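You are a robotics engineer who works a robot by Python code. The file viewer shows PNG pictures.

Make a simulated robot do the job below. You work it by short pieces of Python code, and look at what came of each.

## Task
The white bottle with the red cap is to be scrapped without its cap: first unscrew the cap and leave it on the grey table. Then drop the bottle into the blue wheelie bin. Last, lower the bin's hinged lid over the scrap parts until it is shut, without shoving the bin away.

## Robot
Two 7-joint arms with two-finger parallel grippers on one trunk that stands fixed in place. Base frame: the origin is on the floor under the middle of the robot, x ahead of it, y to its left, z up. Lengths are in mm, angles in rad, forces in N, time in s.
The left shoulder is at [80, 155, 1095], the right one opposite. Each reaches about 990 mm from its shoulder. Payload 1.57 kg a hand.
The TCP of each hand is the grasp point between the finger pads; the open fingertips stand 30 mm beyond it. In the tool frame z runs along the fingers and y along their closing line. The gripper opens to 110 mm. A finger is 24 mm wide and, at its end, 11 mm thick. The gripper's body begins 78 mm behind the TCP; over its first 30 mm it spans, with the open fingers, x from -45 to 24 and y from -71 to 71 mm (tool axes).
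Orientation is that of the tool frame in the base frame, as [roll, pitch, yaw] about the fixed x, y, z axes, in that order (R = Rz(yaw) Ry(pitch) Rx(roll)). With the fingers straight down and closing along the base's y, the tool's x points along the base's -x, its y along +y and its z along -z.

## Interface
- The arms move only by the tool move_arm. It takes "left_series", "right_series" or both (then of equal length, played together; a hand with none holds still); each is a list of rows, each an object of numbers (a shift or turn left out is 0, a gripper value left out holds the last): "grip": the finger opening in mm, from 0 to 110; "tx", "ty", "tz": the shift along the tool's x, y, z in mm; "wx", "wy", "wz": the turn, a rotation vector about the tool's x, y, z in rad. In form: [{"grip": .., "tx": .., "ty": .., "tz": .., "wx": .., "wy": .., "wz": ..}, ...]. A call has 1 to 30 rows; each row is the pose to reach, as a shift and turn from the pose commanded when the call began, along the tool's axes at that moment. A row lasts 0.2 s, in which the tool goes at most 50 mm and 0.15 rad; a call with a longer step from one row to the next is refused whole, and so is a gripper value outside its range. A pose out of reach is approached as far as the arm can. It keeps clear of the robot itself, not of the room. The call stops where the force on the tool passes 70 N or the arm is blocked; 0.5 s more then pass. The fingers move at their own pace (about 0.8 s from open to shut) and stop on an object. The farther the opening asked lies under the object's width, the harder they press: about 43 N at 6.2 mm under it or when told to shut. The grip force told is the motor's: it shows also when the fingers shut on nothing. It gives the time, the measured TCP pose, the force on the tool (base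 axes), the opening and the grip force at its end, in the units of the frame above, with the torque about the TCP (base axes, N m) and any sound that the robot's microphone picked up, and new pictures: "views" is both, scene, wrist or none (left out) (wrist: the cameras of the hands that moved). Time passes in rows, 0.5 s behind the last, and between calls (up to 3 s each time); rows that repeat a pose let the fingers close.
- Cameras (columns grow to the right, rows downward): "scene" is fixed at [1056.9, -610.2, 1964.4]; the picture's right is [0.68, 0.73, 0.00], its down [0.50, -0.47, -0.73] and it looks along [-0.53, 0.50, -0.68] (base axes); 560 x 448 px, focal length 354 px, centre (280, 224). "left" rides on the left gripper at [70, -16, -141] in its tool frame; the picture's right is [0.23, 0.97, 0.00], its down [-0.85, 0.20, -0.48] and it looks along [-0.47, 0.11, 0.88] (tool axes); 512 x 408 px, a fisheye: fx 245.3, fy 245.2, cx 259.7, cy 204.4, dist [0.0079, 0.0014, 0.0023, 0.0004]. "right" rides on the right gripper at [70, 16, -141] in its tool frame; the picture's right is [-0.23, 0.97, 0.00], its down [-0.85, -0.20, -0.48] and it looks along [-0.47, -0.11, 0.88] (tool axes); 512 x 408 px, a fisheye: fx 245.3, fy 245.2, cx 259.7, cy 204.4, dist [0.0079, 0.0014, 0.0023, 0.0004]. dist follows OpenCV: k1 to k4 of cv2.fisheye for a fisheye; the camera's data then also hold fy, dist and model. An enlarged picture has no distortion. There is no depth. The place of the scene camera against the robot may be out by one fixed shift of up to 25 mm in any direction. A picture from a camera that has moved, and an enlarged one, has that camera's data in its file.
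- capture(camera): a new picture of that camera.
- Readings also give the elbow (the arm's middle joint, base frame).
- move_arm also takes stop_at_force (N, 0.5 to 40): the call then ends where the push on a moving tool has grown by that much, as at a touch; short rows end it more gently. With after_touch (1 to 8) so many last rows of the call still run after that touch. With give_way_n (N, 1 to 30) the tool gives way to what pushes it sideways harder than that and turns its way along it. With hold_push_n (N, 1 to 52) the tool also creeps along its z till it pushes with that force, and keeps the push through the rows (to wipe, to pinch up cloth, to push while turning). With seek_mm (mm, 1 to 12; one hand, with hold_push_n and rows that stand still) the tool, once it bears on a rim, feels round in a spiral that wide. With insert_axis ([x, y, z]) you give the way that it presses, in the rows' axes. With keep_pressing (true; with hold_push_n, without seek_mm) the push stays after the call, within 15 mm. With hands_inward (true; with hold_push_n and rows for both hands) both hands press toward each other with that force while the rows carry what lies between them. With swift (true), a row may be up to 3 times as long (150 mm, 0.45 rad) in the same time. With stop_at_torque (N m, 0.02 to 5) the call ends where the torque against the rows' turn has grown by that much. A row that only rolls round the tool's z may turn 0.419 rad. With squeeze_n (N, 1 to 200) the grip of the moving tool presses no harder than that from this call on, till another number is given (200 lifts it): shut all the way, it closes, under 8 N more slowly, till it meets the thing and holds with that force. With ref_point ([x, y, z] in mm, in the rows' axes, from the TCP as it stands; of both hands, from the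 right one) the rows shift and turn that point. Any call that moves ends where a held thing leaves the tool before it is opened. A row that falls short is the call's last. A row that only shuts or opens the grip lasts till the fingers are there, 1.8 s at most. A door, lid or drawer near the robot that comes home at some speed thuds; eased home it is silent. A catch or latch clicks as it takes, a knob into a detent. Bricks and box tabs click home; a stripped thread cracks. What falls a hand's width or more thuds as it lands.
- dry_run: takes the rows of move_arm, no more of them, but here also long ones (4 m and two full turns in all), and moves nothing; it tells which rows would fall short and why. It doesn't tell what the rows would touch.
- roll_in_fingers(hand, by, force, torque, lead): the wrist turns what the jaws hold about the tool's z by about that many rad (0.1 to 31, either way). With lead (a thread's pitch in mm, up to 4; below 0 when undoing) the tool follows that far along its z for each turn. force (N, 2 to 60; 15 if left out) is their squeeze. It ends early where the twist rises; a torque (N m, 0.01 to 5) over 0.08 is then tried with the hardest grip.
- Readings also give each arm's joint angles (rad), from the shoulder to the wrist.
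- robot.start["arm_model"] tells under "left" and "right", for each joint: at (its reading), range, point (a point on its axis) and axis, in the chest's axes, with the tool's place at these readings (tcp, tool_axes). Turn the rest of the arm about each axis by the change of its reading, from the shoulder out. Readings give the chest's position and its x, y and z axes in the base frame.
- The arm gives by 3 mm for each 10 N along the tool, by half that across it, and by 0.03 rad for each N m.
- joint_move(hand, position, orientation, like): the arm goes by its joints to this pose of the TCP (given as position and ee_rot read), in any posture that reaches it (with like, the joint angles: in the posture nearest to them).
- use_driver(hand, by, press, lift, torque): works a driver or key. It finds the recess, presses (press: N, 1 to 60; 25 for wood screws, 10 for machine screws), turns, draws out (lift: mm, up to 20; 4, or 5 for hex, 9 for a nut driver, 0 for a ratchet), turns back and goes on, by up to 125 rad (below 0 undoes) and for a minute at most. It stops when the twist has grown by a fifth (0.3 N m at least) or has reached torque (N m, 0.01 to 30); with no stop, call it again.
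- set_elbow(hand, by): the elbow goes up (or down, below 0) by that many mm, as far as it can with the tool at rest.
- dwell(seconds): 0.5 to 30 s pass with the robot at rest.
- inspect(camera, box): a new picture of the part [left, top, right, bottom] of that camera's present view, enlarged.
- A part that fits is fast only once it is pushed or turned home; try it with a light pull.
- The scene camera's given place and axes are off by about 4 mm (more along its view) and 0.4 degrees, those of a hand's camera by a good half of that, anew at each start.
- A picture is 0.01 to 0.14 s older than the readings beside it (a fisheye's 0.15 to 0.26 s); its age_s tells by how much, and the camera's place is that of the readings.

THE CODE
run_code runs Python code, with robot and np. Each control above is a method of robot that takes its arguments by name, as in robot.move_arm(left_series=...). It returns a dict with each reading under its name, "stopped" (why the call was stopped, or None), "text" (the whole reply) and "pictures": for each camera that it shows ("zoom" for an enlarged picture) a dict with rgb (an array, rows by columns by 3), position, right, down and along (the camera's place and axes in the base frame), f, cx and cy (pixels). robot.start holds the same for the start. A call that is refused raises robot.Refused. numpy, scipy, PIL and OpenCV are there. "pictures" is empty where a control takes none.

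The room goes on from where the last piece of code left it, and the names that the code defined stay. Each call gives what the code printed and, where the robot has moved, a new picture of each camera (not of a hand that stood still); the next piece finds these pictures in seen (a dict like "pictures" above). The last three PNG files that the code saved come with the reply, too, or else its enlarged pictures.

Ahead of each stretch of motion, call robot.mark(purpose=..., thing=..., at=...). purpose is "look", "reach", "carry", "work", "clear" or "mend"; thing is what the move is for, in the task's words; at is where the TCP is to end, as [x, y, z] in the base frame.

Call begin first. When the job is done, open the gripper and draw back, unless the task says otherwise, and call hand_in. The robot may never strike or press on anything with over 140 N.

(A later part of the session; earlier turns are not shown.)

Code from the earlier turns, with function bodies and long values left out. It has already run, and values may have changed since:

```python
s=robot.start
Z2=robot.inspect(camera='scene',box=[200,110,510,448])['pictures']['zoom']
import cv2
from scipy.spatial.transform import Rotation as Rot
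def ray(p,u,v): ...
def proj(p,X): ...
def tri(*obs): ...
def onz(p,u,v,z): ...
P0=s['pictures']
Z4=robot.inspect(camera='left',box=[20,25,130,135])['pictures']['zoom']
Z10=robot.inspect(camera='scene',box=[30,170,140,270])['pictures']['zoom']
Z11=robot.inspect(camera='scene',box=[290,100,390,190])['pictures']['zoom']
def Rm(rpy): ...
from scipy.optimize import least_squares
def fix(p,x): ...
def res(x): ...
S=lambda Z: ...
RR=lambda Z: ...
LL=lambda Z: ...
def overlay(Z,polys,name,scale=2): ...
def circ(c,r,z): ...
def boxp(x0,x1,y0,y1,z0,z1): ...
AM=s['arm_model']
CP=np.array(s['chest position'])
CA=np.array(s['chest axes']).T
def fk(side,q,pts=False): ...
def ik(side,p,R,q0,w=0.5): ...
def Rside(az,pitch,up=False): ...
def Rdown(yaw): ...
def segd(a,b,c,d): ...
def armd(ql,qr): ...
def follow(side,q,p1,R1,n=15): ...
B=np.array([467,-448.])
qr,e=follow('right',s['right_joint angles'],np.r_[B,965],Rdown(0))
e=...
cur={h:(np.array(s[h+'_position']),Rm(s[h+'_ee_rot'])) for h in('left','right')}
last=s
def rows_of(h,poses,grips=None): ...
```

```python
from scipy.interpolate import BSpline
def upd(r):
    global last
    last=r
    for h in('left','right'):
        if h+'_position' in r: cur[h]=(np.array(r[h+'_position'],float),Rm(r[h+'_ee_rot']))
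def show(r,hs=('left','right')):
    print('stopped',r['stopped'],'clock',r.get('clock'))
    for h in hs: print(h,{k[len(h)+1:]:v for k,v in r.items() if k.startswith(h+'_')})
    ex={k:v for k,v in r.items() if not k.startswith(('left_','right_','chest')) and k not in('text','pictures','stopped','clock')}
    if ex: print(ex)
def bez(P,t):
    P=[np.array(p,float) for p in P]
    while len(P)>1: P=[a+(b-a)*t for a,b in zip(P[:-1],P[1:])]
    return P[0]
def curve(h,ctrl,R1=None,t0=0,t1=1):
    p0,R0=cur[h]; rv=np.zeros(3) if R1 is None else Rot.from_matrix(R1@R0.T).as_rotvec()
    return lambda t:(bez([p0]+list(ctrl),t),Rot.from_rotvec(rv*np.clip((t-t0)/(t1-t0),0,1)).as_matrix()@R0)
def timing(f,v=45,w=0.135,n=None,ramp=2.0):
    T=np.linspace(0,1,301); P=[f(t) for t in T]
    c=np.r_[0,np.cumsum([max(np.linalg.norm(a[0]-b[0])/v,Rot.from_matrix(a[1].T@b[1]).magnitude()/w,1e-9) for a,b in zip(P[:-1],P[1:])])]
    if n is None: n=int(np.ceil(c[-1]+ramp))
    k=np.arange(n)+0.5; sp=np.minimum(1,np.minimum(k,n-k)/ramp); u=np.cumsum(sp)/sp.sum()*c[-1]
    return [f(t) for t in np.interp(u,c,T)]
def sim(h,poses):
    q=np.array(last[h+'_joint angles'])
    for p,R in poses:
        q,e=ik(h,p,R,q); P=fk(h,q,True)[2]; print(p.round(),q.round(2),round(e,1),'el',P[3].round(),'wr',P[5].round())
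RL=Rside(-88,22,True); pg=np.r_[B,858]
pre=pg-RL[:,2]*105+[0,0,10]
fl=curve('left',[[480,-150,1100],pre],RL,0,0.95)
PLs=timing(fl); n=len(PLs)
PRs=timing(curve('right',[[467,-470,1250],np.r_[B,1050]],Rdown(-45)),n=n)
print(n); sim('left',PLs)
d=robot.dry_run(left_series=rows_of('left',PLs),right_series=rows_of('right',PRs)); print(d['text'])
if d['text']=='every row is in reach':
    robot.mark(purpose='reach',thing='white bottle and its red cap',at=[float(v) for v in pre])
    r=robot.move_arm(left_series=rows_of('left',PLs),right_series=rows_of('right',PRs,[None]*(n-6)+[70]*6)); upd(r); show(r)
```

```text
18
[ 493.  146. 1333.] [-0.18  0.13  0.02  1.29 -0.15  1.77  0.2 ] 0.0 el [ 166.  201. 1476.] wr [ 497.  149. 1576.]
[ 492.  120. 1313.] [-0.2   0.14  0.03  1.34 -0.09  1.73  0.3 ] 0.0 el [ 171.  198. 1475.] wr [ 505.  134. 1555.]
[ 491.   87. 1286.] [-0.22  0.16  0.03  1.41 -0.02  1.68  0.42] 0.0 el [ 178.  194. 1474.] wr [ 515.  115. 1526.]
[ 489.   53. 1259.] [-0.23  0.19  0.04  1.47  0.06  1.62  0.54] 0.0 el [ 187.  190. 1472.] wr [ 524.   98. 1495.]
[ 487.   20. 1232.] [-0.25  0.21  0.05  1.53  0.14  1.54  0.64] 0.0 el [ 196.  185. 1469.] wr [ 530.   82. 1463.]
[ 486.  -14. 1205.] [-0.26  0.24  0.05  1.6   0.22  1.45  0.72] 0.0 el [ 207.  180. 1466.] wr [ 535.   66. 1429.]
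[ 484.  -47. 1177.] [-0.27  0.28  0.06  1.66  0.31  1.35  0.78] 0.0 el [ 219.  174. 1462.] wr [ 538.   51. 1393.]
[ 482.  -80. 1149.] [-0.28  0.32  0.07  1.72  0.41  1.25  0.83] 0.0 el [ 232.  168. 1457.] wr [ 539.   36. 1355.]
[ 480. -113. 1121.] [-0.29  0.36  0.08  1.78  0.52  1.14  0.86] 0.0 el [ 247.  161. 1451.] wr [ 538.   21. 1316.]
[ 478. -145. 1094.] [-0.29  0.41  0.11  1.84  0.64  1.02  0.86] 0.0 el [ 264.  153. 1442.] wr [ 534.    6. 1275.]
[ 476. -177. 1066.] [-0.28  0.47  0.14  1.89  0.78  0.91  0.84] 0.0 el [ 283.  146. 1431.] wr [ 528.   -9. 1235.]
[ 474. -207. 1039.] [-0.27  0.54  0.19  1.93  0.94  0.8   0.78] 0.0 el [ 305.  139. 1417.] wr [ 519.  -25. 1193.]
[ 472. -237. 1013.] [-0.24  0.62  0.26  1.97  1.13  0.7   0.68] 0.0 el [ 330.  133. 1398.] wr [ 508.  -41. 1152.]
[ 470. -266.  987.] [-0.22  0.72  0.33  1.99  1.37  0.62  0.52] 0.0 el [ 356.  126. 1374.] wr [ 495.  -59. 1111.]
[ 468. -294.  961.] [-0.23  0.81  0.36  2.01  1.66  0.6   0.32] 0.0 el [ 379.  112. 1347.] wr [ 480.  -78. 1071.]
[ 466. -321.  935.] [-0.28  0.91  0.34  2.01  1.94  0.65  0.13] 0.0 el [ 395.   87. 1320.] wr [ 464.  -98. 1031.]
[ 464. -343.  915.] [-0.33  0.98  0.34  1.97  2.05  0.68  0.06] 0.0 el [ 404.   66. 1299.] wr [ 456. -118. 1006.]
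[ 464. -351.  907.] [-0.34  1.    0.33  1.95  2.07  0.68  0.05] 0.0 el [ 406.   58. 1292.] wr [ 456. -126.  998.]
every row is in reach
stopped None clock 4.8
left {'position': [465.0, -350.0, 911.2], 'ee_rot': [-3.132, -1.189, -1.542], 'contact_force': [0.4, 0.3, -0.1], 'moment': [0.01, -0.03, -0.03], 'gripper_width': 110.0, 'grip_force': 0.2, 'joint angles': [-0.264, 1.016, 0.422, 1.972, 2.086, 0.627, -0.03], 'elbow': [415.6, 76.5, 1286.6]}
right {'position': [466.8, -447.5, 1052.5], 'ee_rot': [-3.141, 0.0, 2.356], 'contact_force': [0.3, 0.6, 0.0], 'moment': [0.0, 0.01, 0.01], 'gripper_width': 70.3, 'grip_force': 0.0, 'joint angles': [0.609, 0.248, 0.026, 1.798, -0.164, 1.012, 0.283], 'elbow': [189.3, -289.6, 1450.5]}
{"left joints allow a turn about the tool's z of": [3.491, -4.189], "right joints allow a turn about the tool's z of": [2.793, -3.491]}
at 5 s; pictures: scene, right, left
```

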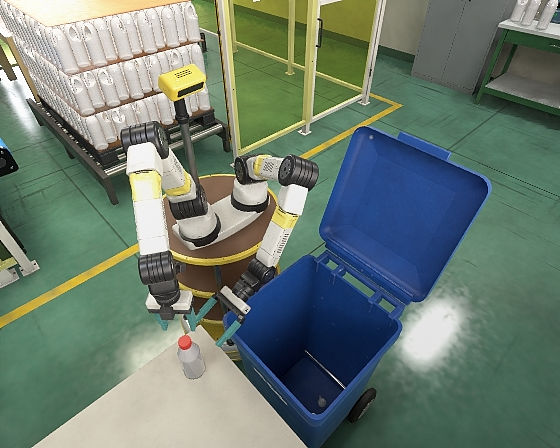

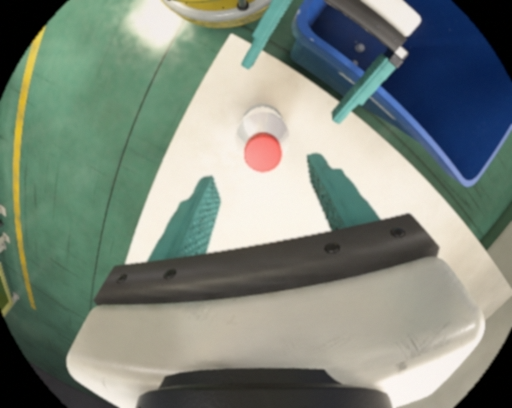

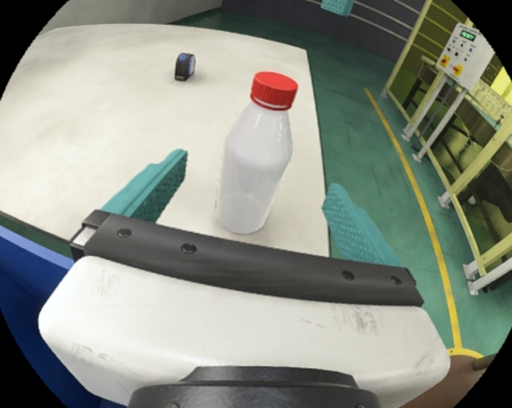

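```python
A1=robot.inspect(camera='left',box=[170,60,350,240])['pictures']['zoom']
A2=robot.inspect(camera='right',box=[215,92,310,187])['pictures']['zoom']
def redmask(Z):
    a=Z['rgb'].astype(float); return (a[...,0]>a[...,1]+50)&(a[...,0]>a[...,2]+50)
def outline(Z):
    cs,_=cv2.findContours(redmask(Z).astype(np.uint8),cv2.RETR_EXTERNAL,cv2.CHAIN_APPROX_NONE); return max(cs,key=len)[::4,0].astype(float)
ol=[(Z,outline(Z)) for Z in (A1,A2)]
from scipy.spatial import ConvexHull
def rs(x):
    r=[]
    for Z,o in ol:
        uv=proj(Z,np.r_[circ(x[:2],x[3],x[2])[:-1],circ(x[:2],x[3],x[2]-x[4])[:-1]]); E=ConvexHull(uv).equations
        r+=list((o@E[:,:2].T+E[:,2]).max(1)+0.5)
    return np.array(r)
so=least_squares(rs,[467,-448,954,19.5,18]); print(so.x,np.std(so.fun))
c=so.x[:2]; pl=[circ(c,so.x[3],so.x[2]),circ(c,so.x[3],so.x[2]-so.x[4]),circ(c,35,764),circ(c,35,885),circ(c,35,858)]
overlay(A1,pl,'a.png');overlay(A2,pl,'b.png')
print('corner',tri((seen['right'],231,33),(P0['right'],327,101),(Z4,372,338)))
print(A1['position'],seen['left']['position'],A2['position'],seen['right']['position'])
```

```text
[ 471.731 -446.459  951.178   19.593   19.895] 2.7784943007166127
corner (array([ 340.1, -335.2,  760.5]), [2.7, 2.0, 1.3])
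[ 475.6 -243.6 1027.3] [ 475.6 -243.6 1027.3] [ 430.2 -385.4 1194.5] [ 430.2 -385.4 1194.5]
at 5 s; pictures: a.png, b.png
```

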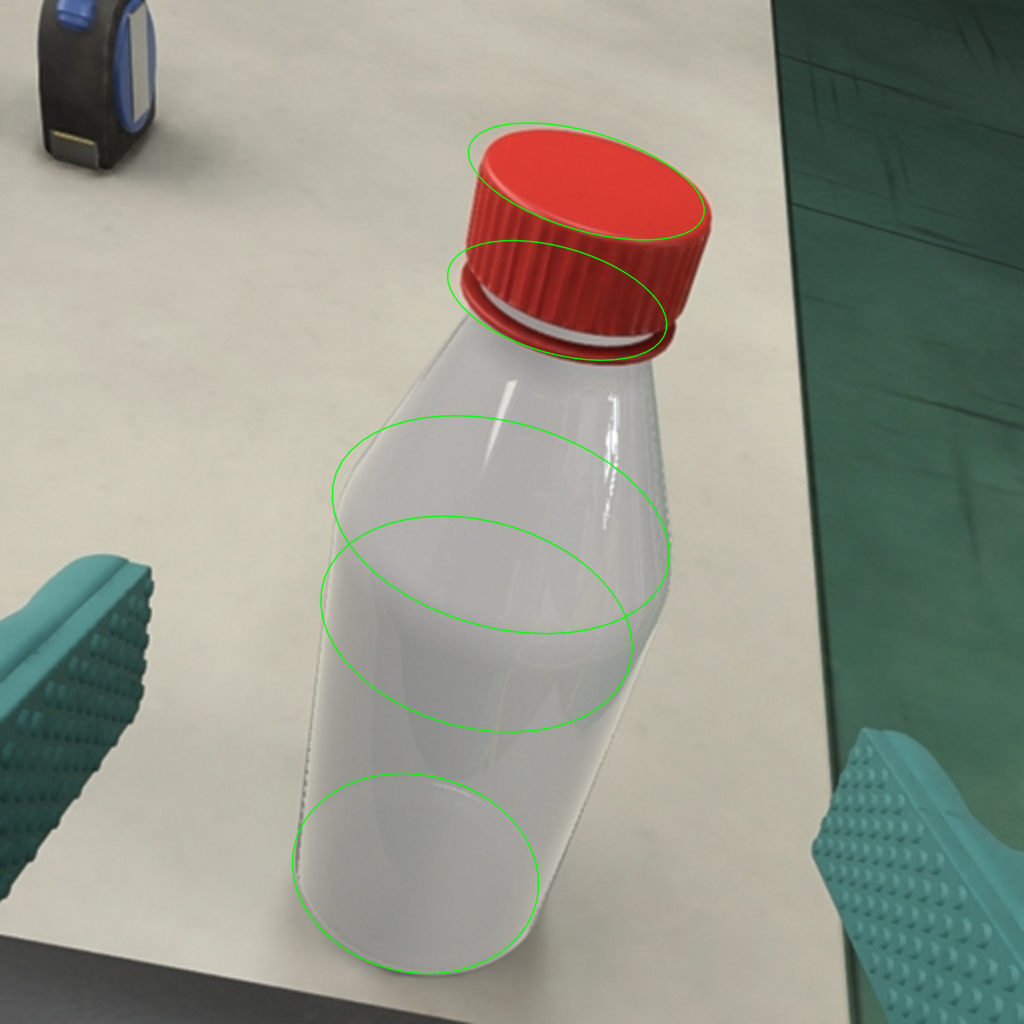

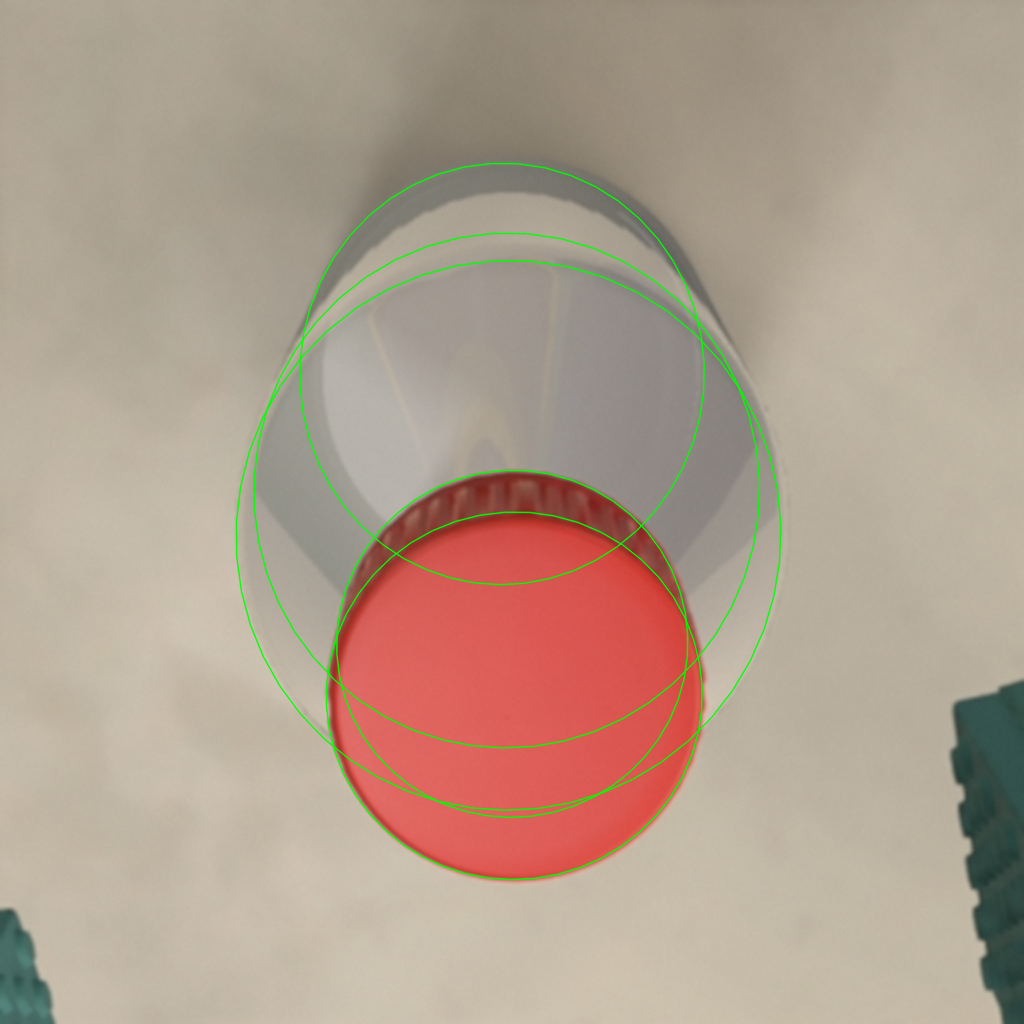

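```python
B=np.array([470.2,-447.]); pg=np.r_[B,856]
PLs=timing(curve('left',[pg],RL),v=30)
robot.mark(purpose='reach',thing='white bottle',at=[float(v) for v in pg])
r=robot.move_arm(left_series=rows_of('left',PLs+[PLs[-1]],[None]*len(PLs)+[0]),squeeze_n=35); upd(r); show(r)
A3=robot.inspect(camera='right',box=[180,90,350,260])['pictures']['zoom']
A4=robot.inspect(camera='scene',box=[150,295,260,395])['pictures']['zoom']
```

```text
stopped None clock 8.1
left {'position': [469.1, -446.4, 854.9], 'ee_rot': [3.137, -1.184, -1.535], 'contact_force': [0.1, -0.4, 0.1], 'moment': [0.08, 0.01, -0.01], 'gripper_width': 67.9, 'grip_force': 31.1, 'joint angles': [-0.426, 1.234, 0.422, 1.676, 2.129, 0.555, -0.012], 'elbow': [421.2, 1.9, 1216.1]}
right {'position': [467.0, -447.6, 1052.4], 'ee_rot': [-3.141, -0.002, 2.356], 'contact_force': [0.3, -0.9, -0.3], 'moment': [0.03, -0.01, 0.01], 'gripper_width': 70.3, 'grip_force': 0.1, 'joint angles': [0.609, 0.248, 0.026, 1.798, -0.164, 1.012, 0.284], 'elbow': [189.3, -289.6, 1450.5]}
{"left joints allow a turn about the tool's z of": [3.665, -4.189]}
at 8 s; pictures: scene, left, 023_zoom.png, 024_zoom.png
```

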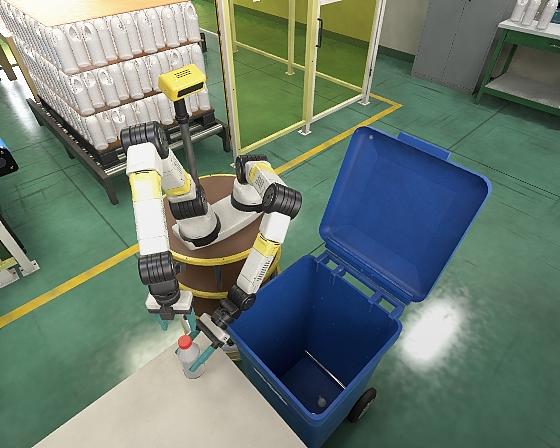

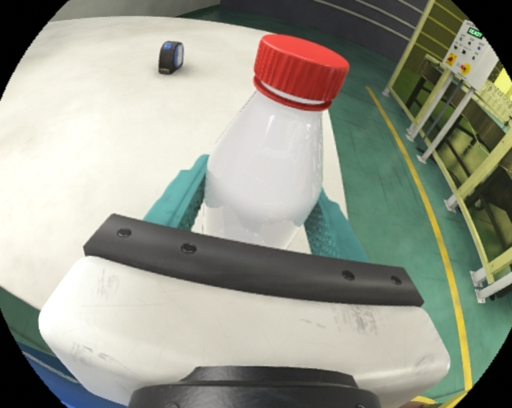

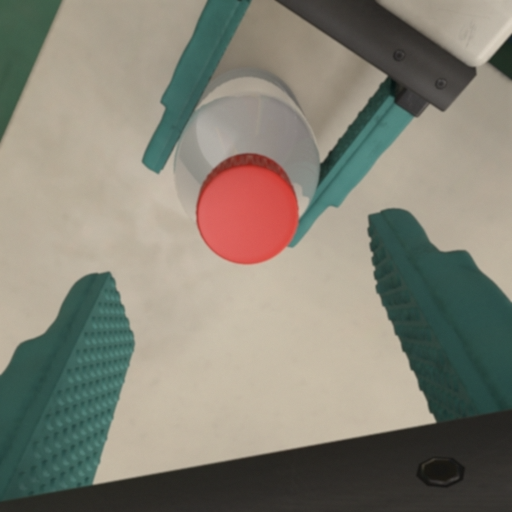

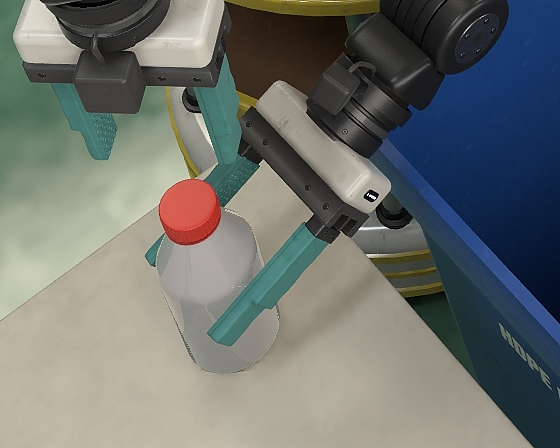

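```python
A5=robot.inspect(camera='left',box=[220,0,380,140])['pictures']['zoom']
ol=[(Z,outline(Z)) for Z in (A3,A5)]
so=least_squares(rs,[467,-448,954,19.5,18]); print(so.x,np.std(so.fun))
for Z in (A3,A5):
    ol=[(Z,outline(Z))]
    so=least_squares(lambda x:rs(np.r_[x,19.4,19.9]),[467,-448,954]); print(so.x,np.std(so.fun))
p,R=cur['right']; w=70.3/2
overlay(A3,[p+P@R.T for P in boxp(-12,12,w,w+11,-60,30)+boxp(-12,12,-w-11,-w,-60,30)],'a.png')
overlay(seen['left'],[],'b.png',1)
# fingertip inner corners on planes y=+-w
for uv,sg in (((111,273),-1),((134,340),-1),((369,215),1),((378,287),1)):
    o,d=ray(A3,*uv); o=R.T@(o-p); d=R.T@d
    print(uv,(o+d*(30-o[2])/d[2]).round(1))
```

```text
[ 470.87  -446.938  951.456   19.035   20.072] 2.0557884454314226
[ 472.362 -447.393  950.739] 0.7513343557390075
[ 470.604 -448.144  951.055] 1.8558919323348684
(111, 273) [ 10.9 -32.7  30. ]
(134, 340) [-10.9 -32.9  30. ]
(369, 215) [10.9 40.  30. ]
(378, 287) [-10.5  39.6  30. ]
at 8 s; pictures: a.png, b.png
```

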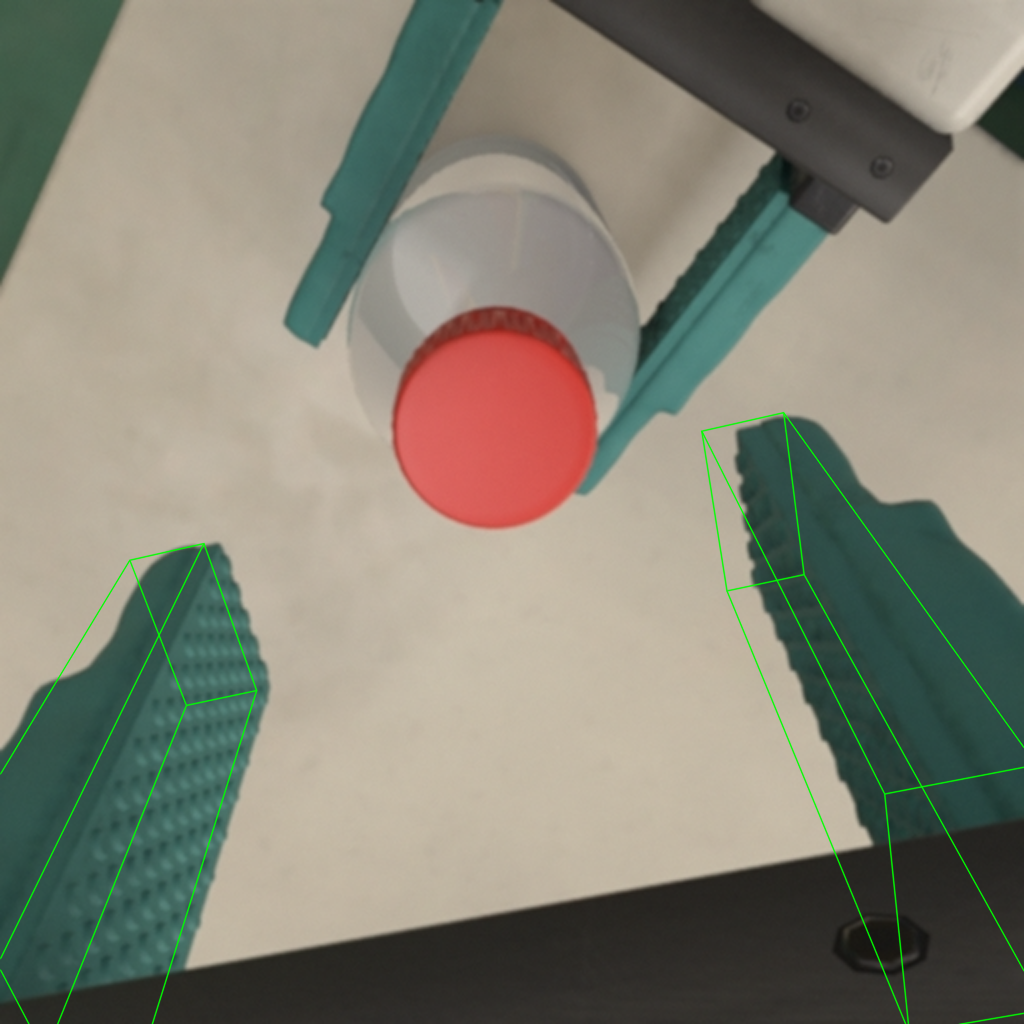

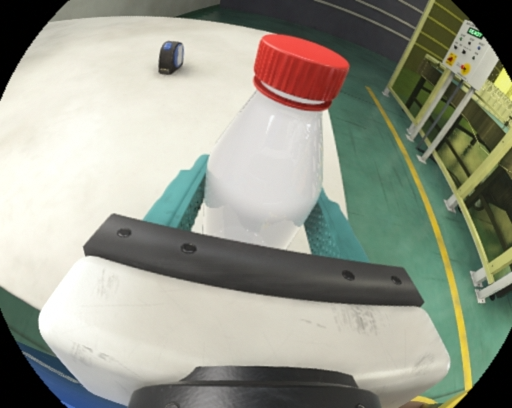

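```python
pc=np.array([469.5,-449.7,964.5])
PRs=timing(curve('right',[pc],Rdown(-45)),v=30)
d=robot.dry_run(right_series=rows_of('right',PRs)); print(d['text'])
robot.mark(purpose='reach',thing='red cap',at=[float(v) for v in pc])
r=robot.move_arm(right_series=rows_of('right',PRs,[None]*(len(PRs)-3)+[54]*3)); upd(r); show(r)
A6=robot.inspect(camera='left',box=[200,0,400,140])['pictures']['zoom']
A7=robot.inspect(camera='right',box=[180,110,350,280])['pictures']['zoom']
A8=robot.inspect(camera='scene',box=[145,305,235,380])['pictures']['zoom']
```

```text
every row is in reach
stopped None clock 9.6
left {'position': [468.9, -446.5, 854.9], 'ee_rot': [3.137, -1.184, -1.537], 'contact_force': [0.0, 0.0, 0.2], 'moment': [0.04, 0.02, 0.02], 'gripper_width': 68.0, 'grip_force': 30.2, 'joint angles': [-0.426, 1.234, 0.422, 1.677, 2.131, 0.557, -0.014], 'elbow': [422.3, -2.4, 1218.2]}
right {'position': [470.9, -450.3, 965.0], 'ee_rot': [3.141, 0.002, 2.356], 'contact_force': [0.3, -0.5, -0.1], 'moment': [-0.02, -0.01, 0.01], 'gripper_width': 54.0, 'grip_force': 0.1, 'joint angles': [0.649, 0.372, 0.044, 1.885, -0.206, 0.796, 0.316], 'elbow': [220.9, -314.9, 1425.1]}
{"right joints allow a turn about the tool's z of": [3.665, -4.014]}
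at 10 s; pictures: scene, right, 029_zoom.png, 030_zoom.png, 031_zoom.png
```

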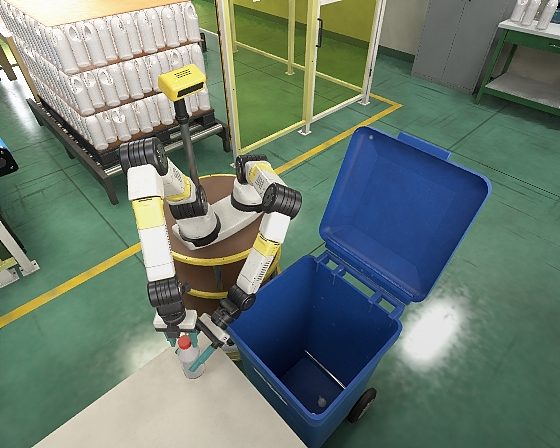

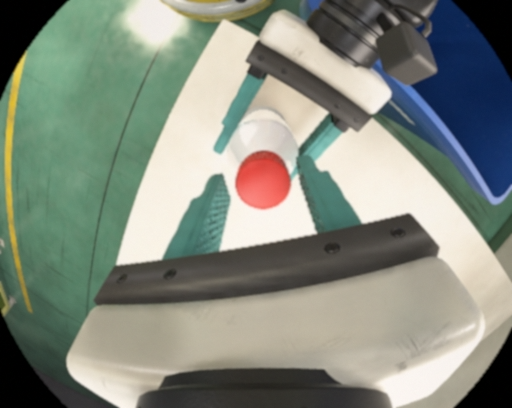

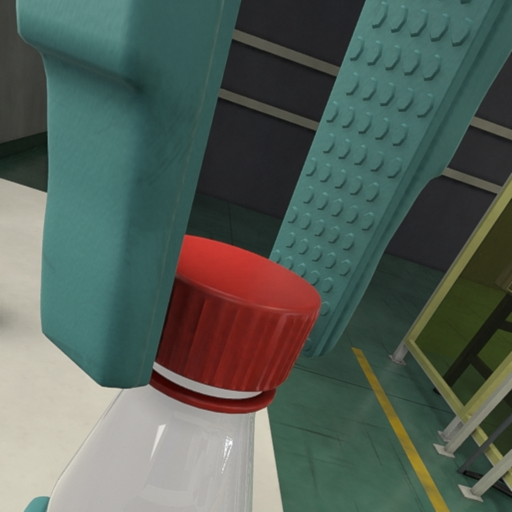

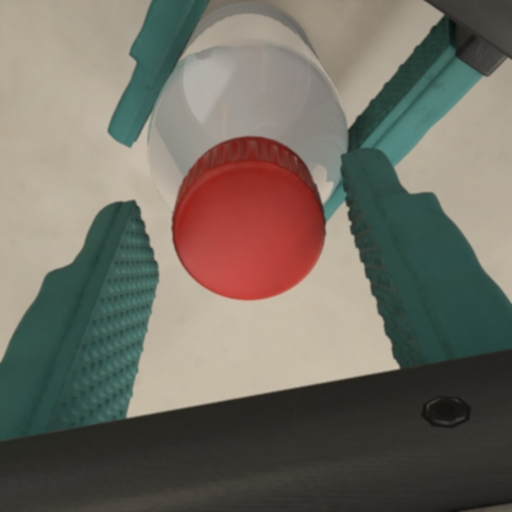

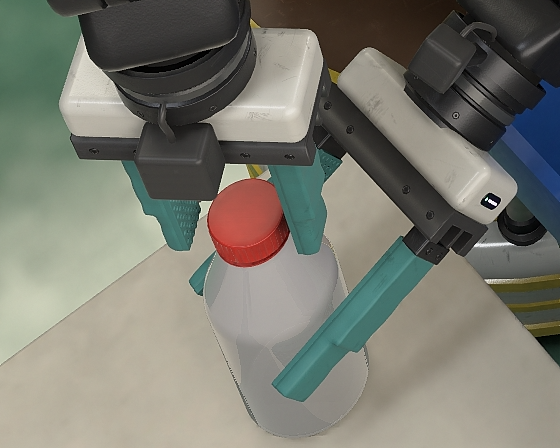

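```python
p,R=cur['right']
ol=[(A7,outline(A7))]
so=least_squares(lambda x:rs(np.r_[x,19.4,19.9]),[467,-448,954]); print(so.x,np.std(so.fun),R.T@(so.x-p))
for uv in ((136,201),(159,273),(341,155),(353,228)):
    o,d=ray(A7,*uv); o=R.T@(o-p); d=R.T@d
    print(uv,(o+d*(30-o[2])/d[2]).round(1))
w=27
overlay(A6,[p+P@R.T for P in boxp(-12,12,w,w+11,-20,30)+boxp(-12,12,-w-11,-w,-20,30)]+[circ(p,19.3,951),circ(p,19.3,935)],'a.png')
```

```text
[ 470.841 -448.723  949.722] 1.321801592660095 [ 1.187  1.064 15.277]
(136, 201) [ 11.5 -27.8  30. ]
(159, 273) [-11.2 -28.   30. ]
(341, 155) [11.5 28.8 30. ]
(353, 228) [-10.   28.7  30. ]
at 10 s; pictures: a.png
```

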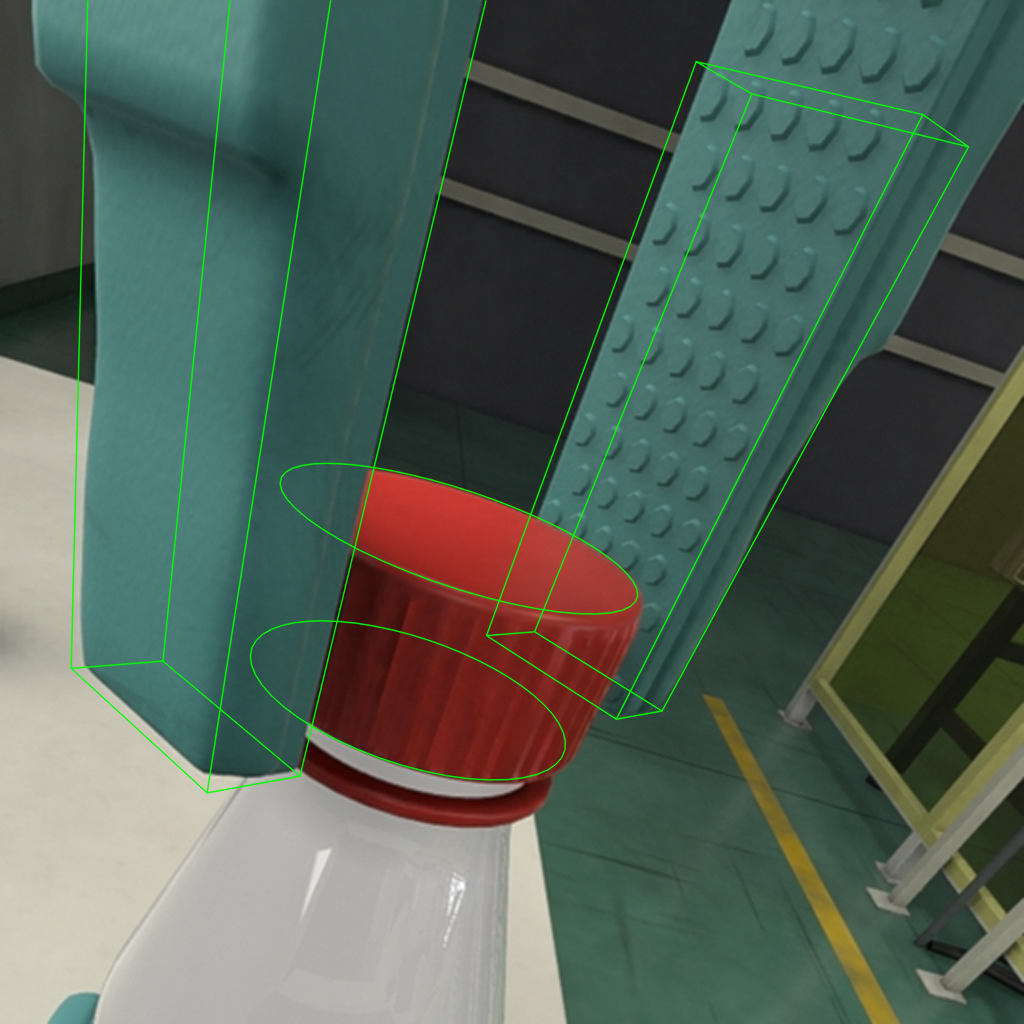

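```python
robot.mark(purpose='work',thing='red cap',at=[470.9,-450.3,970.0])
r=robot.roll_in_fingers(hand='right',by=-12.0,force=30,torque=1.5,lead=-3); upd(r); print(r['text'])
A6=robot.inspect(camera='left',box=[200,0,400,140])['pictures']['zoom']
A8=robot.inspect(camera='scene',box=[145,305,235,380])['pictures']['zoom']
```

```text
clock: 24.4
left_position: [468.9, -446.5, 854.9]
left_ee_rot: [3.137, -1.184, -1.535]
left_contact_force: [-0.7, -0.1, 0.4]
left_moment: [0.01, 0.01, -0.03]
left_gripper_width: 67.4
left_grip_force: 29.8
left_joint angles: [-0.426, 1.234, 0.422, 1.677, 2.129, 0.557, -0.012]
left_elbow: [419.2, 0.0, 1215.6]
right_position: [469.6, -450.7, 972.7]
right_ee_rot: [3.141, -0.001, -0.27]
right_contact_force: [0.5, -0.3, 0.1]
right_moment: [-0.01, 0.04, 0.0]
right_gripper_width: 37.5
right_grip_force: 28.7
right_joint angles: [1.29, 0.499, 0.887, 1.88, -0.656, 0.956, -2.962]
right_elbow: [167.7, -397.1, 1391.7]
chest position: [82.5, -2.3, 1095.1]
chest axes: [[1.0, 0.0, -0.0031], [0.0, 1.0, 0.0018], [0.0031, -0.0018, 1.0]]
fingers rolled: -6.807
strokes: 3
stopped: it has come off its thread and is still held
at 24 s; pictures: scene, right, 034_zoom.png, 035_zoom.png
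```

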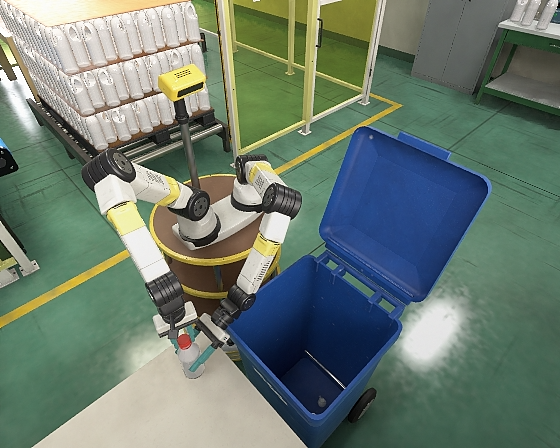

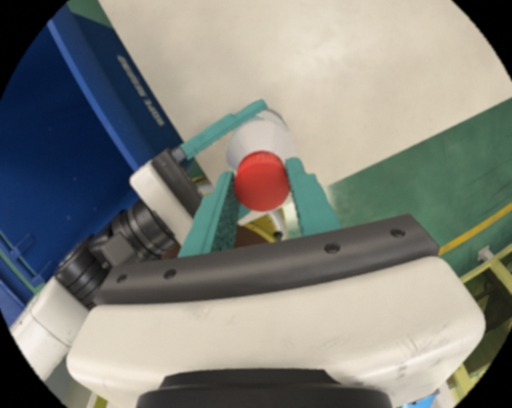

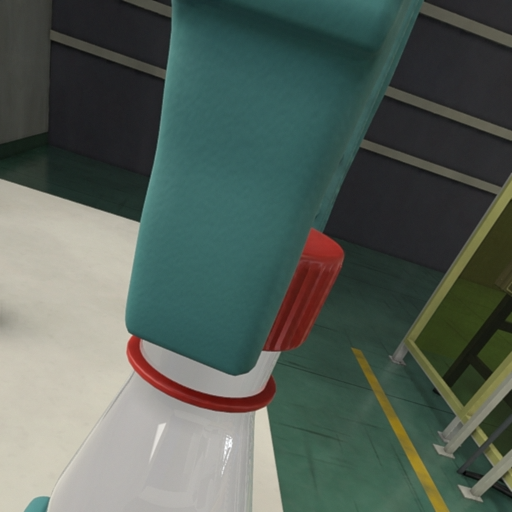

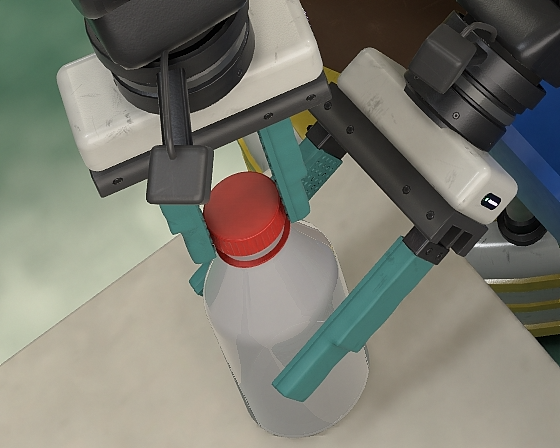

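```python
def spline(h,ctrl,R1=None,t0=0,t1=1,k=2):
    p0,R0=cur[h]; rv=np.zeros(3) if R1 is None else Rot.from_matrix(R1@R0.T).as_rotvec()
    C=np.array([p0]+list(ctrl),float); n=len(C); kn=np.r_[[0]*k,np.linspace(0,1,n-k+1),[1]*k]; sp=BSpline(kn,C,k)
    T=np.linspace(0,1,400); L=np.r_[0,np.cumsum(np.linalg.norm(np.diff(sp(T),axis=0),axis=1))]; L/=L[-1]
    return lambda t:(sp(np.interp(t,L,T)),Rot.from_rotvec(rv*np.clip((t-t0)/(t1-t0),0,1)).as_matrix()@R0)
p,R=cur['right']; spot=np.array([490,-620,804.])
PRs=timing(spline('right',[p+[0,0,20],p+[0,0,55],[490,-620,1025],spot],Rdown(75),0.1,0.9),v=40,ramp=3)
sim('right',PRs)
d=robot.dry_run(right_series=rows_of('right',PRs)); print(d['text'])
if d['text']=='every row is in reach':
    robot.mark(purpose='carry',thing='red cap',at=[490.,-620.,793.])
    r=robot.move_arm(right_series=rows_of('right',PRs)); upd(r); show(r)
    A6=robot.capture(camera='left')['pictures']['left']; overlay(A6,[],'a.png',1)
    A8=robot.inspect(camera='scene',box=[105,320,225,440])['pictures']['zoom']; overlay(A8,[],'b.png',1)
```

```text
[ 470. -451.  979.] [ 1.29  0.5   0.89  1.86 -0.65  0.98 -2.97] 0.0 el [ 168. -397. 1391.] wr [ 469. -450. 1222.]
[ 470. -451.  998.] [ 1.31  0.48  0.92  1.84 -0.62  1.02 -2.99] 0.0 el [ 162. -391. 1398.] wr [ 469. -450. 1241.]
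[ 471. -460. 1020.] [ 1.31  0.46  0.92  1.79 -0.58  1.06 -2.98] 0.0 el [ 159. -385. 1403.] wr [ 471. -460. 1263.]
[ 474. -485. 1025.] [ 1.3   0.48  0.88  1.72 -0.57  1.1  -2.9 ] 0.0 el [ 162. -391. 1397.] wr [ 474. -485. 1268.]
[ 477. -511. 1026.] [ 1.29  0.51  0.84  1.64 -0.57  1.13 -2.83] 0.0 el [ 167. -399. 1389.] wr [ 477. -510. 1269.]
[ 480. -536. 1026.] [ 1.27  0.54  0.8   1.56 -0.57  1.16 -2.75] 0.0 el [ 173. -408. 1380.] wr [ 480. -536. 1269.]
[ 483. -561. 1020.] [ 1.25  0.58  0.76  1.49 -0.57  1.17 -2.66] 0.0 el [ 181. -418. 1368.] wr [ 483. -561. 1263.]
[ 485. -580. 1004.] [ 1.23  0.63  0.71  1.44 -0.57  1.16 -2.57] 0.0 el [ 189. -428. 1354.] wr [ 485. -580. 1247.]
[ 487. -594.  982.] [ 1.21  0.67  0.67  1.41 -0.58  1.14 -2.46] 0.0 el [ 197. -437. 1342.] wr [ 487. -594. 1225.]
[ 488. -603.  958.] [ 1.19  0.7   0.63  1.4  -0.58  1.1  -2.34] 0.0 el [ 204. -444. 1330.] wr [ 488. -603. 1201.]
[ 489. -609.  932.] [ 1.17  0.74  0.58  1.39 -0.58  1.06 -2.22] 0.0 el [ 212. -449. 1318.] wr [ 489. -609. 1175.]
[ 489. -614.  907.] [ 1.15  0.77  0.54  1.39 -0.58  1.01 -2.1 ] 0.0 el [ 220. -455. 1306.] wr [ 489. -614. 1150.]
[ 490. -617.  881.] [ 1.13  0.81  0.49  1.39 -0.57  0.97 -1.98] 0.0 el [ 228. -459. 1294.] wr [ 490. -617. 1124.]
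[ 490. -619.  856.] [ 1.11  0.84  0.45  1.38 -0.56  0.92 -1.86] 0.0 el [ 236. -463. 1282.] wr [ 490. -619. 1099.]
[ 490. -620.  830.] [ 1.1   0.88  0.42  1.38 -0.57  0.88 -1.79] 0.0 el [ 243. -467. 1268.] wr [ 490. -620. 1073.]
[ 490. -620.  810.] [ 1.09  0.91  0.41  1.37 -0.58  0.86 -1.78] 0.0 el [ 247. -471. 1257.] wr [ 490. -620. 1053.]
[ 490. -620.  804.] [ 1.09  0.93  0.41  1.37 -0.58  0.85 -1.78] 0.0 el [ 249. -472. 1253.] wr [ 490. -620. 1047.]
every row is in reach
stopped None clock 28.1
left {'position': [468.9, -446.5, 854.9], 'ee_rot': [3.137, -1.184, -1.535], 'contact_force': [-0.1, 0.0, -0.1], 'moment': [0.0, -0.01, 0.03], 'gripper_width': 67.4, 'grip_force': 30.2, 'joint angles': [-0.426, 1.234, 0.422, 1.679, 2.131, 0.559, -0.014], 'elbow': [418.8, 2.0, 1220.1]}
right {'position': [491.2, -620.1, 802.8], 'ee_rot': [3.137, 0.002, -1.826], 'contact_force': [0.1, -0.8, -0.4], 'moment': [0.01, 0.01, 0.01], 'gripper_width': 37.1, 'grip_force': 42.2, 'joint angles': [1.127, 0.932, 0.473, 1.381, -0.649, 0.867, -1.745], 'elbow': [239.3, -477.1, 1250.9]}
{"right joints allow a turn about the tool's z of": [5.76, -1.396]}
at 28 s; pictures: scene, right, a.png, b.png
```

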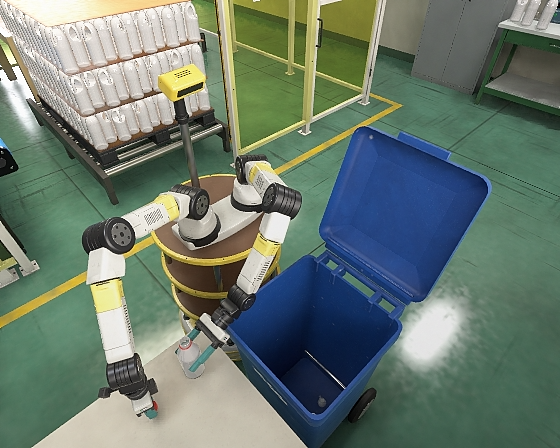

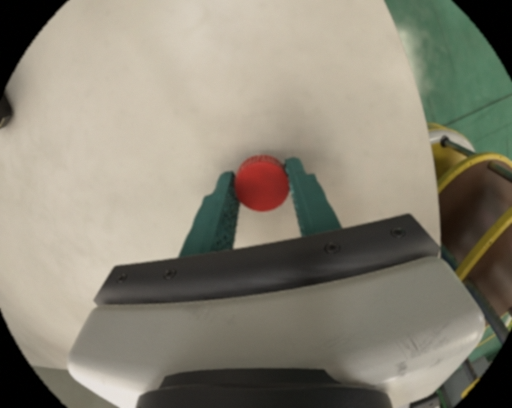

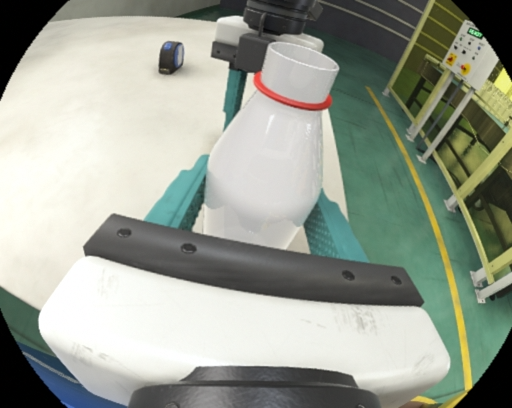

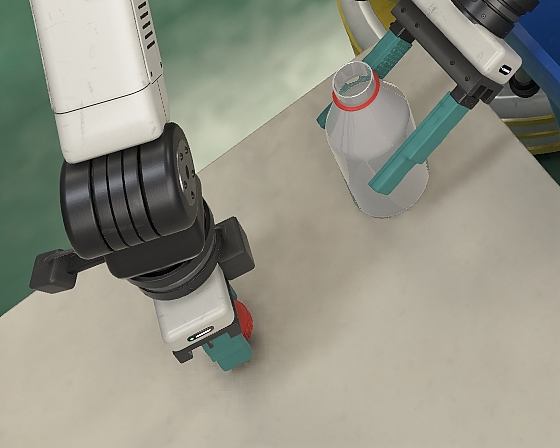

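```python
r=robot.move_arm(right_series=[dict(tz=float(t)) for t in (4,7,10,12,14,16,18,20)],stop_at_force=3); upd(r); show(r,['right'])
# lid planning (no motion)
H=np.array([0,215,848.])
def Rx(a): return Rot.from_rotvec([np.radians(a),0,0]).as_matrix()
def lidpose(th,beta,x=585,rad=548,camout=True,tip=20):
    # closed frame: radial = -y, normal = +z
    b=np.radians(beta); z=np.array([np.cos(b),np.sin(b),0]); y=np.array([0,0,-1.]) if camout else np.array([0,0,1.])
    R=np.c_[np.cross(y,z),y,z]; p=np.array([x,-rad,0])-z*tip
    return H+Rx(-th)@p,Rx(-th)@R
qd,e=follow('left',last['left_joint angles'],np.array([600,-110,930.]),Rside(-70,45,True)); print('drop',qd,e)
for beta in (15,25,35,45):
    q,e=follow('left',qd,np.array([600,100,1400.]),Rside(-20,30,True))
    print('beta',beta)
    for th in (110,90,70,50,30,15,0):
        q,e=follow('left',q,*lidpose(th,beta),n=8); P=fk('left',q,True)[2]
        print(th,q.round(2),round(e,1),'el',P[3].round(),'wr',P[5].round(),'armd',round(armd(q,s['right_joint angles'])))
```

```text
stopped stopped in row 7 (right hand): the force on the tool changed by as much as was asked; the commanded pose now lies on the row's line, as far along as the tool got clock 30.0
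right {'position': [490.7, -621.6, 790.2], 'ee_rot': [3.139, 0.002, -1.826], 'contact_force': [-1.0, -0.6, 1.6], 'moment': [-0.05, -0.03, -0.02], 'gripper_width': 37.1, 'grip_force': 42.4, 'joint angles': [1.124, 0.953, 0.463, 1.379, -0.658, 0.846, -1.742], 'elbow': [240.2, -483.6, 1241.8]}
{"right joints allow a turn about the tool's z of": [5.76, -1.396], 'stopped in row 7 (right hand)': "the force on the tool changed by as much as was asked; the commanded pose now lies on the row's line, as far along as the tool got"}
drop [-0.051  0.692  0.219  1.976  1.33   0.381  0.853] 0.0007520501355737518
beta 15
110 [-0.04 -0.19 -0.63  1.89  1.24  0.6   1.85] 0.0 el [  37.  243. 1476.] wr [ 331.  426. 1427.] armd 262
90 [ 0.4  -0.37  0.27  2.05  0.77  0.18  2.28] 0.0 el [ -15.  166. 1476.] wr [ 331.  215. 1464.] armd 262
70 [ 1.03 -0.73  1.08  2.08  0.74  0.14  2.51] 0.0 el [ -18.  -23. 1431.] wr [ 331.    4. 1427.] armd 218
50 [ 1.21 -1.27  1.34  1.96  0.78  0.29  2.7 ] 0.0 el [ -16. -180. 1274.] wr [ 331. -181. 1320.] armd 6
30 [ 1.25 -1.46  1.6   1.81  0.42  0.31  2.99] 44.3 el [  -8. -213. 1198.] wr [ 334. -286. 1195.] armd 71
15 [ 1.31 -1.46  1.82  1.71  0.21  0.32  2.99] 110.5 el [  15. -220. 1191.] wr [ 342. -322. 1120.] armd 61
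0 [ 1.42 -1.46  2.05  1.59 -0.05  0.38  2.99] 178.4 el [  54. -226. 1184.] wr [ 353. -347. 1047.] armd 27
beta 25
110 [ 0.18 -0.12 -0.45  1.73  0.95  0.78  2.17] 0.0 el [  65.  233. 1480.] wr [ 347.  441. 1467.] armd 262
90 [ 0.47 -0.34  0.34  1.9   0.27  0.43  2.79] 0.0 el [   2.  164. 1480.] wr [ 347.  215. 1507.] armd 262
70 [ 1.08 -0.69  1.12  1.92  0.24  0.4   2.99] 0.0 el [  -2.  -17. 1438.] wr [ 347.  -10. 1467.] armd 223
50 [ 1.26 -1.22  1.36  1.8   0.45  0.53  2.99] 0.0 el [   4. -176. 1292.] wr [ 347. -209. 1353.] armd 8
30 [ 1.31 -1.46  1.56  1.64  0.4   0.6   2.99] 51.8 el [  15. -217. 1200.] wr [ 349. -319. 1222.] armd 61
15 [ 1.36 -1.46  1.8   1.55  0.19  0.59  2.99] 120.6 el [  36. -223. 1192.] wr [ 355. -357. 1138.] armd 43
0 [ 1.47 -1.46  2.06  1.45 -0.07  0.62  2.99] 191.1 el [  73. -227. 1183.] wr [ 362. -377. 1055.] armd 11
beta 35
110 [ 0.31 -0.04 -0.35  1.55  0.76  0.99  2.37] 0.0 el [  96.  238. 1479.] wr [ 370.  454. 1505.] armd 262
90 [ 0.43 -0.26  0.35  1.73  0.05  0.69  2.99] 0.0 el [  27.  180. 1484.] wr [ 370.  215. 1547.] armd 262
70 [ 1.2  -0.7   1.18  1.75  0.25  0.68  2.99] 0.0 el [  26.  -29. 1438.] wr [ 370.  -24. 1505.] armd 213
50 [ 1.35 -1.24  1.32  1.62  0.47  0.82  2.99] 0.0 el [  37. -185. 1287.] wr [ 370. -234. 1383.] armd 5
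30 [ 1.39 -1.46  1.53  1.46  0.39  0.88  2.99] 59.1 el [  48. -221. 1202.] wr [ 371. -350. 1247.] armd 33
15 [ 1.44 -1.46  1.8   1.38  0.17  0.85  2.99] 131.6 el [  65. -225. 1192.] wr [ 372. -388. 1154.] armd 18
0 [ 1.53 -1.46  2.09  1.32 -0.1   0.84  2.99] 205.8 el [  97. -227. 1182.] wr [ 375. -403. 1063.] armd 10
beta 45
110 [ 0.39  0.06 -0.27  1.34  0.62  1.21  2.51] 0.0 el [ 131.  250. 1473.] wr [ 399.  466. 1538.] armd 262
90 [ 0.77 -0.19  0.66  1.54  0.06  0.96  2.99] 0.0 el [  65.  172. 1487.] wr [ 399.  215. 1582.] armd 262
70 [ 1.36 -0.7   1.26  1.57  0.27  0.96  2.99] 0.0 el [  64.  -37. 1437.] wr [ 399.  -36. 1538.] armd 204
50 [ 1.47 -1.26  1.29  1.43  0.49  1.11  2.99] 0.0 el [  80. -189. 1283.] wr [ 399. -257. 1410.] armd 7
30 [ 1.5  -1.46  1.5   1.26  0.39  1.15  2.99] 66.5 el [  90. -222. 1203.] wr [ 397. -376. 1268.] armd 6
15 [ 1.53 -1.46  1.81  1.2   0.14  1.09  2.99] 143.8 el [ 100. -225. 1192.] wr [ 394. -414. 1167.] armd 12
0 [ 1.6  -1.46  2.12  1.19 -0.14  1.04  2.99] 222.3 el [ 123. -225. 1181.] wr [ 390. -423. 1070.] armd 32
at 30 s; pictures: scene, right
```

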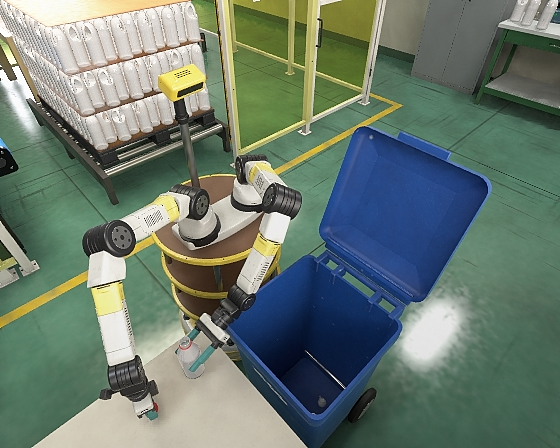

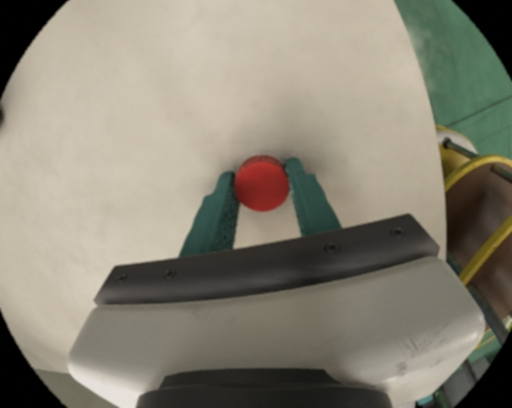

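```python
def ik(side,p,R,q0,w=0.5,w3=0.3):
    rg=np.array(AM[side]['range']); q0=np.clip(q0,rg[:,0]+.011,rg[:,1]-.011)
    def f(q):
        a,b=fk(side,q); return np.r_[a-p,300*Rot.from_matrix(b@R.T).as_rotvec(),w*(q-q0),w3*q[2]]
    r=least_squares(f,q0,bounds=(rg[:,0]+.01,rg[:,1]-.01)); return r.x,np.linalg.norm(r.fun[:6])
park=(np.array([380,-700,1000.]),Rdown(30))
qp,e=follow('right',last['right_joint angles'],*park); print(qp,fk('right',qp,True)[2][3])
for beta,x in ((20,610),(20,660)):
    q,e=follow('left',qd,np.array([600,100,1400.]),lidpose(100,beta,camout=False)[1])
    print('beta',beta)
    for th in (110,90,70,50,30,15,0):
        q,e=follow('left',q,*lidpose(th,beta,x,545,False,30),n=8); P=fk('left',q,True)[2]
        print(th,q.round(2),round(e,1),'el',P[3].round(),'wr',P[5].round(),'armd',round(armd(q,qp)))
    Ls=[cur['left'],(cur['left'][0]+[0,0,130],RL),(np.array([600,-110,930.]),Rside(-70,45,True)),(np.array([550,150,1350.]),lidpose(110,beta,camout=False)[1])]+[lidpose(th,beta,x,545,False,30) for th in range(110,-1,-5)]
    d=robot.dry_run(left_series=rows_of('left',Ls),right_series=rows_of('right',[park]*len(Ls))); print(d['text'])
```

```text
[ 1.049  0.601  0.009  1.275 -0.094  1.129 -1.532] [ 206.62  -418.177 1356.857]
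beta 20
110 [-1.13 -0.67 -1.07  1.78 -0.61  0.47  0.22] 0.0 el [  12.  427. 1373.] wr [ 353.  433. 1448.] armd 262
90 [-0.47 -0.32 -0.32  1.95 -0.77  0.35  0.55] 0.0 el [   8.  268. 1465.] wr [ 353.  215. 1486.] armd 262
70 [-0.47 -0.09  0.18  1.97 -1.43  0.78  1.18] 0.0 el [  80.  212. 1484.] wr [ 353.   -3. 1448.] armd 262
50 [-0.88  0.35  0.09  1.85 -1.6   1.19  1.27] 0.0 el [ 185.   83. 1466.] wr [ 353. -195. 1337.] armd 240
30 [-1.06  0.83  0.01  1.61 -1.63  1.37  1.21] 0.0 el [ 234.  -79. 1370.] wr [ 353. -338. 1167.] armd 171
15 [-1.11  1.21 -0.01  1.35 -1.65  1.47  1.09] 0.0 el [ 250. -164. 1248.] wr [ 353. -402. 1013.] armd 149
0 [-1.11  1.61 -0.03  1.   -1.68  1.54  0.9 ] 0.0 el [ 254. -197. 1096.] wr [ 353. -423.  848.] armd 137
left hand would fall short: row 18, 19, 20, 21, 22, 23, 24, 25, 26, 27 (row 18: joint 5 at its end (1 is at the shoulder); short by 13.0 mm and 1.606 rad; another posture of the arm reaches the last pose)
beta 20
110 [-1.31 -0.61 -1.25  1.67 -0.58  0.44  0.2 ] 0.0 el [  60.  424. 1382.] wr [ 403.  433. 1448.] armd 262
90 [-0.67 -0.2  -0.54  1.84 -0.76  0.32  0.54] 0.0 el [  57.  262. 1473.] wr [ 403.  215. 1486.] armd 262
70 [-0.55  0.02  0.03  1.86 -1.45  0.72  1.16] 0.0 el [ 117.  195. 1484.] wr [ 403.   -3. 1448.] armd 262
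50 [-0.84  0.41  0.04  1.74 -1.62  1.11  1.23] 0.0 el [ 207.   69. 1456.] wr [ 403. -195. 1337.] armd 262
30 [-1.    0.88 -0.    1.5  -1.66  1.31  1.15] 0.0 el [ 258.  -80. 1354.] wr [ 403. -338. 1167.] armd 206
15 [-1.04  1.26 -0.02  1.23 -1.69  1.41  1.02] 0.0 el [ 276. -158. 1229.] wr [ 403. -402. 1013.] armd 177
0 [-1.04  1.67 -0.03  0.83 -1.73  1.48  0.8 ] 0.0 el [ 277. -184. 1069.] wr [ 403. -423.  848.] armd 154
left hand would fall short: row 18, 19, 20, 21, 22, 23, 24, 25, 26, 27 (row 18: joint 5 at its end (1 is at the shoulder); short by 12.0 mm and 1.553 rad; another posture of the arm reaches the last pose)
at 30 s; pictures: scene
```

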